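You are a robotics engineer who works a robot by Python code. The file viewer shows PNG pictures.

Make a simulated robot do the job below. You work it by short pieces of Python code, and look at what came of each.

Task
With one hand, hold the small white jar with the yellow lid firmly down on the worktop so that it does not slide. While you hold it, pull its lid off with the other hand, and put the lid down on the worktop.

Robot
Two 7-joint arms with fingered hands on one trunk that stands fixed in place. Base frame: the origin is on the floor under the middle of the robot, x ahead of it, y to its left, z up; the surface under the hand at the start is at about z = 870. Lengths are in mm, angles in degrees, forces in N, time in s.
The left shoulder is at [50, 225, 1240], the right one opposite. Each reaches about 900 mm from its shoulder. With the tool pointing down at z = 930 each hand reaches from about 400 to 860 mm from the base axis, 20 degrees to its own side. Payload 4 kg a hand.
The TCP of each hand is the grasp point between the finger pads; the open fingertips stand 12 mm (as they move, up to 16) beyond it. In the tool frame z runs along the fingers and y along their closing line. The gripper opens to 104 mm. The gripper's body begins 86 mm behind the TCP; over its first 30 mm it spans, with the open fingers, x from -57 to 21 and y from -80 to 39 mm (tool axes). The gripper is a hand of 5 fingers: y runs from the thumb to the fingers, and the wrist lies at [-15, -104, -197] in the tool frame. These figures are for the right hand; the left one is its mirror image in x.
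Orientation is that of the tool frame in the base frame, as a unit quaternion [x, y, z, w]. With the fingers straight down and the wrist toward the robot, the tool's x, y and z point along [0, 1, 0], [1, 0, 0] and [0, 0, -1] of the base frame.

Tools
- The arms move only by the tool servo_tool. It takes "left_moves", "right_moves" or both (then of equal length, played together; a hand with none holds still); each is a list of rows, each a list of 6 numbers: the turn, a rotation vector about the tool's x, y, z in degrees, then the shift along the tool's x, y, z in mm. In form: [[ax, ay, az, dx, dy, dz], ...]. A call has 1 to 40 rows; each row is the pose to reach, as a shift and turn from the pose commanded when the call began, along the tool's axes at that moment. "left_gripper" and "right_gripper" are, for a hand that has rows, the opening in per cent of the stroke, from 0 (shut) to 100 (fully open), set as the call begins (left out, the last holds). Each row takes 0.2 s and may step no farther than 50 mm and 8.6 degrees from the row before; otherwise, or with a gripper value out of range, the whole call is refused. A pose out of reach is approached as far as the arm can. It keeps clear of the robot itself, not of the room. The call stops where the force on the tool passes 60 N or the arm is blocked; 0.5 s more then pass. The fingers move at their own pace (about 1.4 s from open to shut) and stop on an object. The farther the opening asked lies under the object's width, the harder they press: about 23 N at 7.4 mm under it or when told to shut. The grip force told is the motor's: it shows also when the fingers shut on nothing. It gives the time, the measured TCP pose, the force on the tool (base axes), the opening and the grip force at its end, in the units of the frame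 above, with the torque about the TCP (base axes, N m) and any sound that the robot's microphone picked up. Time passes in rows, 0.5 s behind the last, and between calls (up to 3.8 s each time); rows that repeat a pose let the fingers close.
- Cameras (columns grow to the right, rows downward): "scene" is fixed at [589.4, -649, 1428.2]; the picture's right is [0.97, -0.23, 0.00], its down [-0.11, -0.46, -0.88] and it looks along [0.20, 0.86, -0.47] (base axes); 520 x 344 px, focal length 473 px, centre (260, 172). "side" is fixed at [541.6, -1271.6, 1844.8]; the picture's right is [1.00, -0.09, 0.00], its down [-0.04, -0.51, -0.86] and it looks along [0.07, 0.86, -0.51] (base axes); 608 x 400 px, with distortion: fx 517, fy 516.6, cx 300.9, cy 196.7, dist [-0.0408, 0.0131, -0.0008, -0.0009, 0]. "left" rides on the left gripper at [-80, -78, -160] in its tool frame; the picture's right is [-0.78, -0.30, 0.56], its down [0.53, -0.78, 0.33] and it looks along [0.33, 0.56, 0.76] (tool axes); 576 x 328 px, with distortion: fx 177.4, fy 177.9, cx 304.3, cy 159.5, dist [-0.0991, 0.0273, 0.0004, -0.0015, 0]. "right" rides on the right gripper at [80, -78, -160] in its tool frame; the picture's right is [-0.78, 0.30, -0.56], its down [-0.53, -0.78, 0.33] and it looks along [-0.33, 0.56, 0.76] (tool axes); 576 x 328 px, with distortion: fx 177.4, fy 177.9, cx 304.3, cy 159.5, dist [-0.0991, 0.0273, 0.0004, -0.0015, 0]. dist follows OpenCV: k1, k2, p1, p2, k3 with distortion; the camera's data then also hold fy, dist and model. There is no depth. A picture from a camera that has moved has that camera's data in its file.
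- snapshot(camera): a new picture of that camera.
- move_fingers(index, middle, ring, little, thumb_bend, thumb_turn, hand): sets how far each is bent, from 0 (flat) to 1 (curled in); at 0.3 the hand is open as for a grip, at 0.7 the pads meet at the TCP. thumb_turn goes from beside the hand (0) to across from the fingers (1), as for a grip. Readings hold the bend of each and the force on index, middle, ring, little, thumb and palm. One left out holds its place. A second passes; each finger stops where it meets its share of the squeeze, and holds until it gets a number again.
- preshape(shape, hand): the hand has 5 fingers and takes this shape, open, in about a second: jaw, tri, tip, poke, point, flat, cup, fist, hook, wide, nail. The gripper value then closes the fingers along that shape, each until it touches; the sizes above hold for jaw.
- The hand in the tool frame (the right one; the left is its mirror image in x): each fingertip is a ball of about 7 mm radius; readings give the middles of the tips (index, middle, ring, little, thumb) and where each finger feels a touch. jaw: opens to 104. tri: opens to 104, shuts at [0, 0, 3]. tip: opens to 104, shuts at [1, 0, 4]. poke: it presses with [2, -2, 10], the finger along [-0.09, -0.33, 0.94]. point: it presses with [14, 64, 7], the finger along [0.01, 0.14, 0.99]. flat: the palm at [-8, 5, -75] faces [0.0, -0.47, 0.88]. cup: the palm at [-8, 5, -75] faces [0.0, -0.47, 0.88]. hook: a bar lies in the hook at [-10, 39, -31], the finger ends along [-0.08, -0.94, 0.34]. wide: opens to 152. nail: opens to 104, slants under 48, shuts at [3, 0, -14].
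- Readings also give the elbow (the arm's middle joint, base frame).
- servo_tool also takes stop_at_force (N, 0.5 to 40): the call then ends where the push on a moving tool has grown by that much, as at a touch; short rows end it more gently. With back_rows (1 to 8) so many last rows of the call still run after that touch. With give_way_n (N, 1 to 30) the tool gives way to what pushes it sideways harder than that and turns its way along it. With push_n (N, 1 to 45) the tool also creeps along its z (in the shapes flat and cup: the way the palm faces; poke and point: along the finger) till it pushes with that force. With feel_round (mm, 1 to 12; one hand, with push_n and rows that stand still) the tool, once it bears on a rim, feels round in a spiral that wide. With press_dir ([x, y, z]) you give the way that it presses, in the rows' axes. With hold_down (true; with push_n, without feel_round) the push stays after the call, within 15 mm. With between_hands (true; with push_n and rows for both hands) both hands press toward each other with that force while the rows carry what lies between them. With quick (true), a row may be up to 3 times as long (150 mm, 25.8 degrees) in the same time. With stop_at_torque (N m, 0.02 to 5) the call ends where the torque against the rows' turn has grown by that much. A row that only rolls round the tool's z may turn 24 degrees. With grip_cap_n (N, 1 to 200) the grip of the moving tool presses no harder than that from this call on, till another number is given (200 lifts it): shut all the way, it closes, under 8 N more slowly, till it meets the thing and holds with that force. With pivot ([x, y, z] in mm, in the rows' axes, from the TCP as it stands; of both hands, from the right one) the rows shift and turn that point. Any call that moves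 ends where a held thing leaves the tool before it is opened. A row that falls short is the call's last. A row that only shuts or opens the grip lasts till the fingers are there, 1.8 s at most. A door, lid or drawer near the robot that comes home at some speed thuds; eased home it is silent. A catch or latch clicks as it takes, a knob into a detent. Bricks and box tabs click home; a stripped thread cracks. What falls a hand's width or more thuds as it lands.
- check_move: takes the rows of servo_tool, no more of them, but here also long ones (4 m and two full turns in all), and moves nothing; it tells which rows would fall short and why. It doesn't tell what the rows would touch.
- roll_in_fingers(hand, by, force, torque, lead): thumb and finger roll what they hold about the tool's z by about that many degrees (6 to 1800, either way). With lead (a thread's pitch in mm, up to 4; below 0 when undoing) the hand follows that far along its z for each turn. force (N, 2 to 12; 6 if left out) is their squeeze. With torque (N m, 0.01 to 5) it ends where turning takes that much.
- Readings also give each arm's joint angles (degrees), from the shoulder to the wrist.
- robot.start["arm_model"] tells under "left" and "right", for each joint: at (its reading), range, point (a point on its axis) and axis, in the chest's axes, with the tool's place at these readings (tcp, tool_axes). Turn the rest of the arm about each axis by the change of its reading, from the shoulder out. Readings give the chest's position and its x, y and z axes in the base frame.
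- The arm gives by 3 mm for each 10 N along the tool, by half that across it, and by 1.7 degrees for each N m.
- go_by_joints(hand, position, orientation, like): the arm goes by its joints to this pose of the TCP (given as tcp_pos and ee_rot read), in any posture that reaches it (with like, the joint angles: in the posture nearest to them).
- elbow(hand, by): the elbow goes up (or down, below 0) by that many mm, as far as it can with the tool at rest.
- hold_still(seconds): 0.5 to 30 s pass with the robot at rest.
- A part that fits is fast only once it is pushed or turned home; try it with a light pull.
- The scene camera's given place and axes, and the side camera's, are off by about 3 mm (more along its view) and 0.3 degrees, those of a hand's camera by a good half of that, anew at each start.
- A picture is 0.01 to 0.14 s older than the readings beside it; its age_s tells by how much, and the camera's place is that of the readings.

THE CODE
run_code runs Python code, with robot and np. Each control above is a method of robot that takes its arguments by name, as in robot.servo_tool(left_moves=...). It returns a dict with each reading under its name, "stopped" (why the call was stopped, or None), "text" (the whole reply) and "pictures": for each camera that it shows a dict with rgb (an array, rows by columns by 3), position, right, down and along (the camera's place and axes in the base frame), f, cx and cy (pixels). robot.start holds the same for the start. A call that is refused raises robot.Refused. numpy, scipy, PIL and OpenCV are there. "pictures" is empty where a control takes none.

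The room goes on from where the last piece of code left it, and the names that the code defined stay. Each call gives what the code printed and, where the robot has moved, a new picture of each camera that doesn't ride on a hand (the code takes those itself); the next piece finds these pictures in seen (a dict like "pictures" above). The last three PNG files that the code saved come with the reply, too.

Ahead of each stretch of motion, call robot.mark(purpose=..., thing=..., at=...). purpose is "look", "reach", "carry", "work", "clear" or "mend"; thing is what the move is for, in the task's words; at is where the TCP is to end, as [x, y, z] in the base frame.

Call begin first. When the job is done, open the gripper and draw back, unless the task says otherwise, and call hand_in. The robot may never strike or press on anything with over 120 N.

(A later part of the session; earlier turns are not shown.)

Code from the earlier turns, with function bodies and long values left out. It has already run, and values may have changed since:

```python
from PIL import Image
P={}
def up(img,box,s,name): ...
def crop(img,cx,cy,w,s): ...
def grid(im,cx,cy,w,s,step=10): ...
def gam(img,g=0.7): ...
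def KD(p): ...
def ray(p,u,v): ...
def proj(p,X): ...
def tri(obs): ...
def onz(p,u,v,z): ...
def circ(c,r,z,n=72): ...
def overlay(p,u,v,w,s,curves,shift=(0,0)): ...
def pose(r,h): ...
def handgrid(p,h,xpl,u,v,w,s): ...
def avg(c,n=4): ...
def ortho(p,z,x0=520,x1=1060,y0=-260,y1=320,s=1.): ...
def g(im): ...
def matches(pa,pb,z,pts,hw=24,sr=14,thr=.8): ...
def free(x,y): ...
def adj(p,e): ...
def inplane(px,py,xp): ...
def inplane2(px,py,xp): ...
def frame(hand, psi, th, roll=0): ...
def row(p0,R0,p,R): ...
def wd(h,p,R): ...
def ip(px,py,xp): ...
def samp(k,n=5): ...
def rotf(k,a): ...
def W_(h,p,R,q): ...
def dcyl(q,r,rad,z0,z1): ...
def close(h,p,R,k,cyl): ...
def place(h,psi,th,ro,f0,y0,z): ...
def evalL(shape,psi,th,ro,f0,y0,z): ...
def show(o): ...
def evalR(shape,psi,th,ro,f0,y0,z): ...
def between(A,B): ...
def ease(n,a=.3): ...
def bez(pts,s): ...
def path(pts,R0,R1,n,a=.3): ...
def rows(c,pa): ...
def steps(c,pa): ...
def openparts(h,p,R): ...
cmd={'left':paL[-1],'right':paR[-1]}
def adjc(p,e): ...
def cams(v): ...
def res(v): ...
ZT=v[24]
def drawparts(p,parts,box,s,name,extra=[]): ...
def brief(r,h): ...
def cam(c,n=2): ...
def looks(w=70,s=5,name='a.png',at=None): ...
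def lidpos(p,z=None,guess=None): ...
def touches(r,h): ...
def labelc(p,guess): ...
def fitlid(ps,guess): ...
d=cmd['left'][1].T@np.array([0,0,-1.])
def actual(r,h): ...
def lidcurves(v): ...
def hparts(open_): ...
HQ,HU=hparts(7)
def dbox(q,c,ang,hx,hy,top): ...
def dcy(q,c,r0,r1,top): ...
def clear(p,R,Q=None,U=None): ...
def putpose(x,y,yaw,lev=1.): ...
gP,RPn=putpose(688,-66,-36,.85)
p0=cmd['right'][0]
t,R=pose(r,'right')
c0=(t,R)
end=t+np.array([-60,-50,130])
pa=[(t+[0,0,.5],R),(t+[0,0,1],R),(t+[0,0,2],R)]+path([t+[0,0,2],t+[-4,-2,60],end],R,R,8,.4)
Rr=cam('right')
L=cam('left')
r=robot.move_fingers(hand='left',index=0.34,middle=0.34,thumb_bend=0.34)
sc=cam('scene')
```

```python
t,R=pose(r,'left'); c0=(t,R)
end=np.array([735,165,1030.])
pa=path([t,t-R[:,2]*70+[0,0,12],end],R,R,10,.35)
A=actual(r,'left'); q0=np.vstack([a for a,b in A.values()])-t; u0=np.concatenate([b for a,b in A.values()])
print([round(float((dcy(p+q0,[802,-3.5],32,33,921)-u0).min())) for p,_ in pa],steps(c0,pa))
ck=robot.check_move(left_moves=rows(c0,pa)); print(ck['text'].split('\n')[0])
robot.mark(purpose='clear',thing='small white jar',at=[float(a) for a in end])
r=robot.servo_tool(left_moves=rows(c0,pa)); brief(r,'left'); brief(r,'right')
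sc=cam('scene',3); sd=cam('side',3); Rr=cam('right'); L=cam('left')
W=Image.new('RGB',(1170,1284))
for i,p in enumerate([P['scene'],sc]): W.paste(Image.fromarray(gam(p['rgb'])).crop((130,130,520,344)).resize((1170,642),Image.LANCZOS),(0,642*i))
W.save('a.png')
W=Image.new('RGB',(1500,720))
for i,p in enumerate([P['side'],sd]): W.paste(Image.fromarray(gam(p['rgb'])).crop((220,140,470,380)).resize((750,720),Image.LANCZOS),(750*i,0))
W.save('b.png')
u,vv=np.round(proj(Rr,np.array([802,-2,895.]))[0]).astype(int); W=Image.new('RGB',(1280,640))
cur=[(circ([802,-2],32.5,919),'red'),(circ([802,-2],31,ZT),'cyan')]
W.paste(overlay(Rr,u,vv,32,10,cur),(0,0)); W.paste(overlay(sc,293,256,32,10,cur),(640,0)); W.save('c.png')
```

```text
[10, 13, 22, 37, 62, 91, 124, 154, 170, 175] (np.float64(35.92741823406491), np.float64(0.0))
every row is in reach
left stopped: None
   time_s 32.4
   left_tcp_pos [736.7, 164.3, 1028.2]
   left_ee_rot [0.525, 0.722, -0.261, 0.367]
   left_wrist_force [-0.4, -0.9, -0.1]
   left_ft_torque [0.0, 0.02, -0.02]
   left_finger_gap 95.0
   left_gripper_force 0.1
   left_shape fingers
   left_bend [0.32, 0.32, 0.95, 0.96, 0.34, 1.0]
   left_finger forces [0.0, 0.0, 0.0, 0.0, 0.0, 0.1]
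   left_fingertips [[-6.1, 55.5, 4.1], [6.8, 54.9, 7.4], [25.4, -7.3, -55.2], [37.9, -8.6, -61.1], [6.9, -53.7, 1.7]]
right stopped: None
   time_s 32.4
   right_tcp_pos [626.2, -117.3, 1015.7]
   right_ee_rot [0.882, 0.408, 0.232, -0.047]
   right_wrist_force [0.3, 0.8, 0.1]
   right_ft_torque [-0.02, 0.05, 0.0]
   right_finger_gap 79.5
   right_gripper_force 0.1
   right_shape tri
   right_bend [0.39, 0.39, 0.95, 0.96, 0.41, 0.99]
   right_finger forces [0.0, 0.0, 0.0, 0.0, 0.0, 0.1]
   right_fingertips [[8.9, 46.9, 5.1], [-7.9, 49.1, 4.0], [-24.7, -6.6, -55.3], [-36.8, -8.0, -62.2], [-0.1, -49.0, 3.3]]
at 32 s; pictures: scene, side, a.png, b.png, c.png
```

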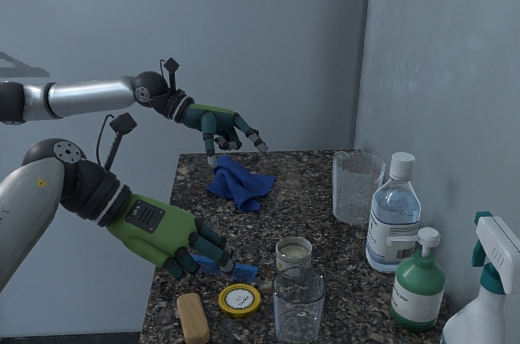

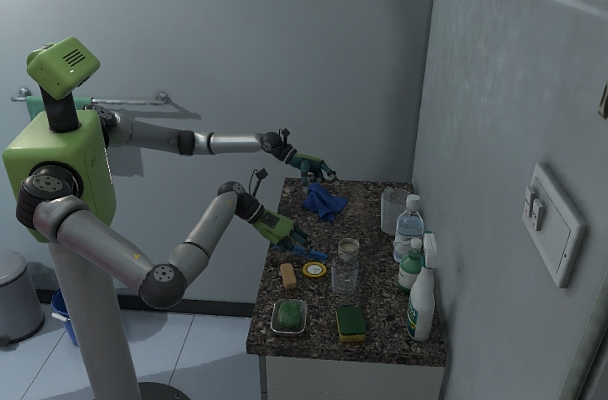

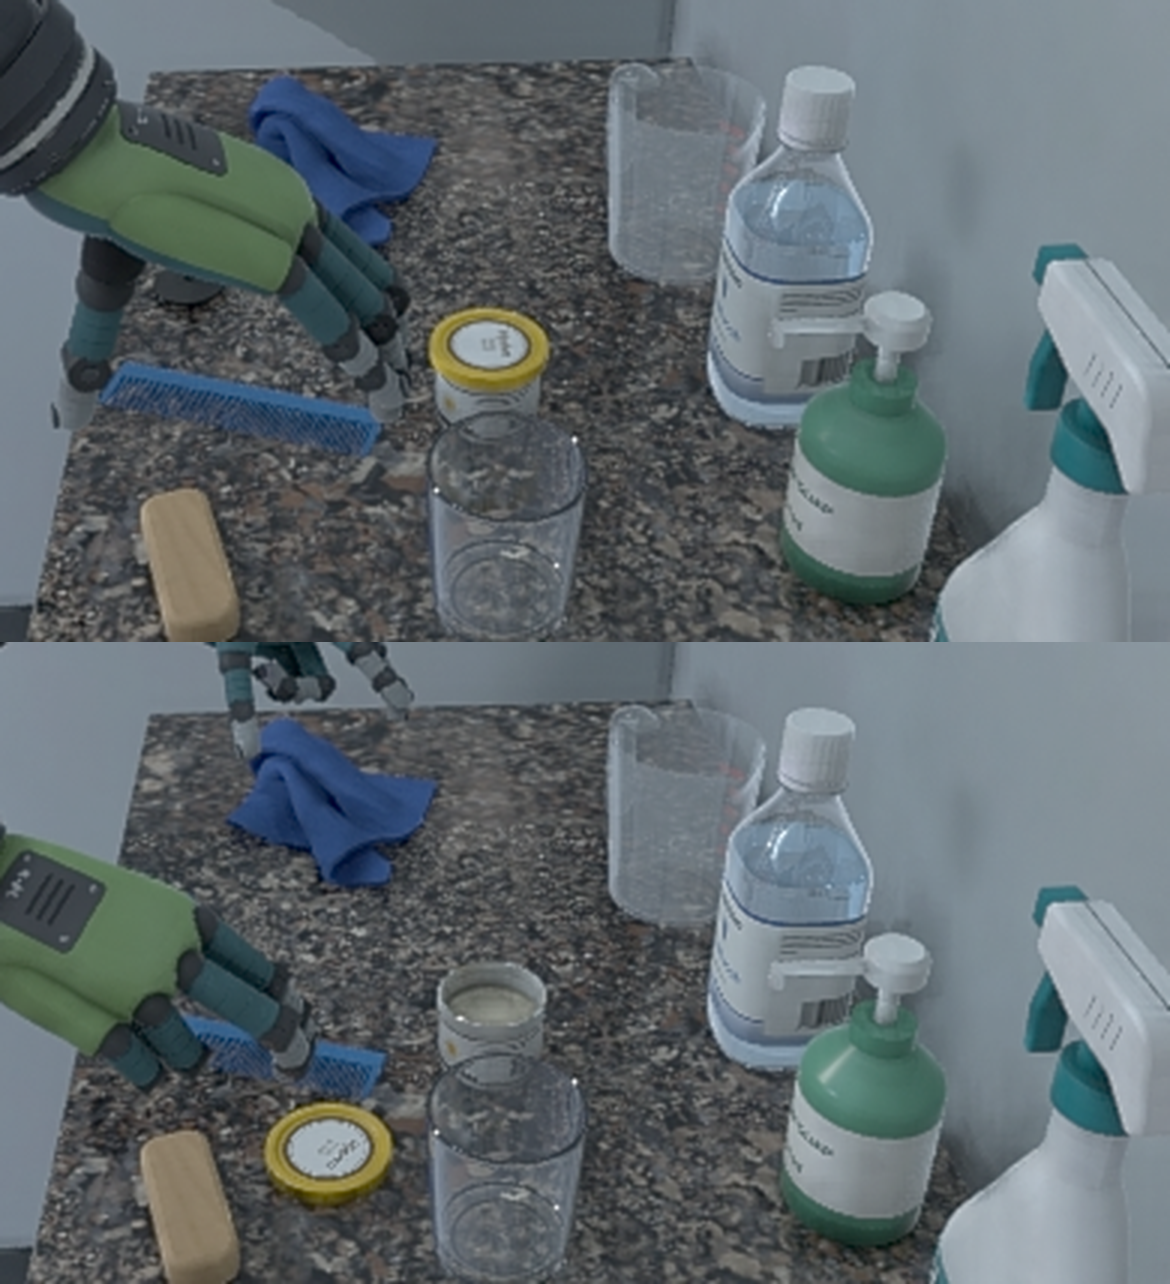

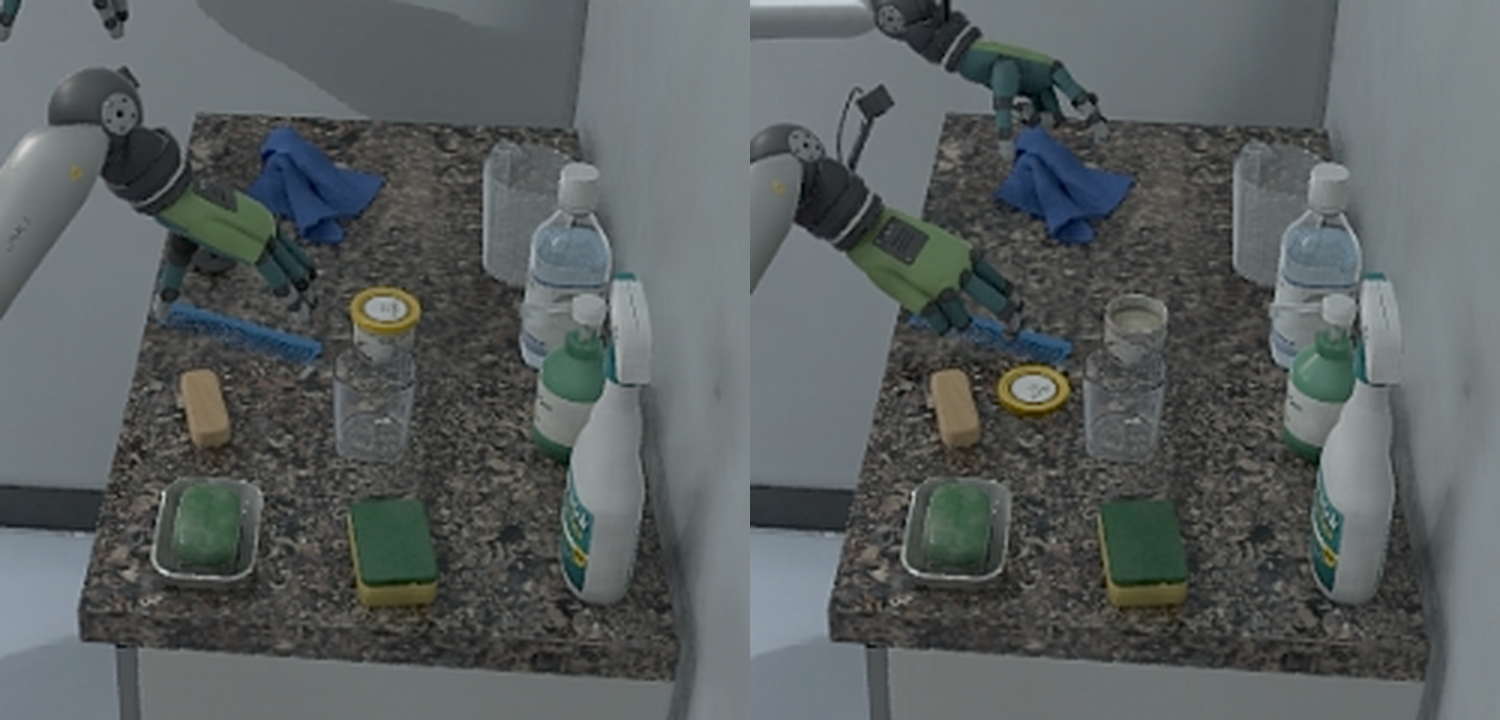

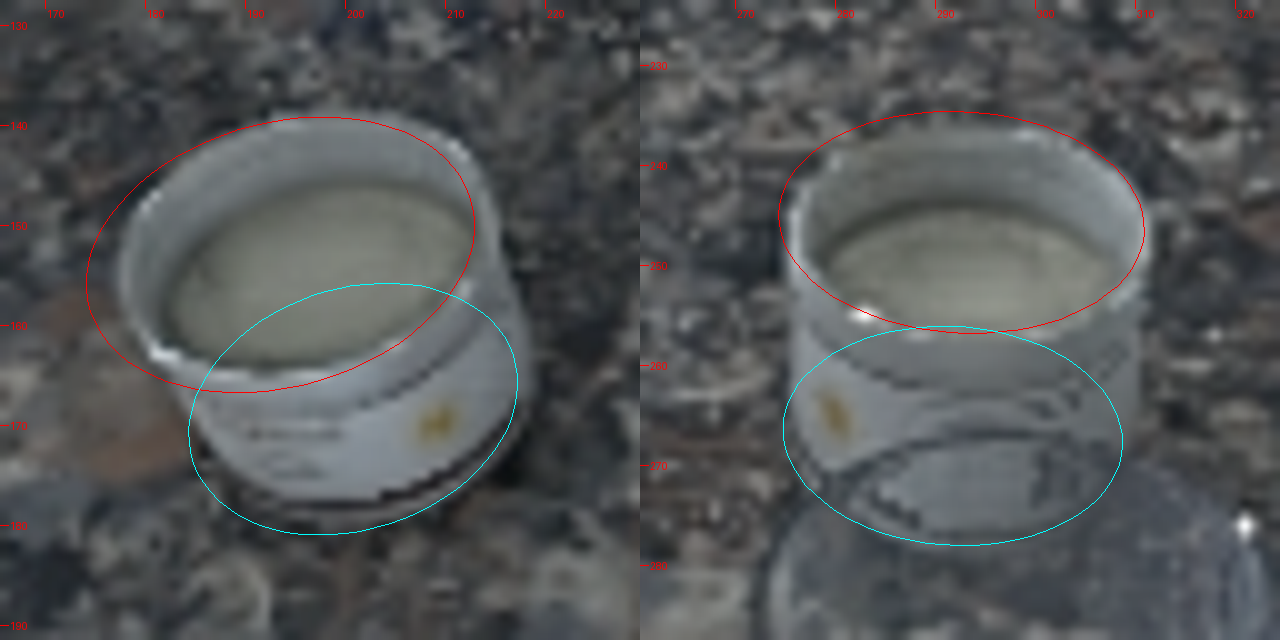

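Request:
hand_in()

```text
Handed in.
```

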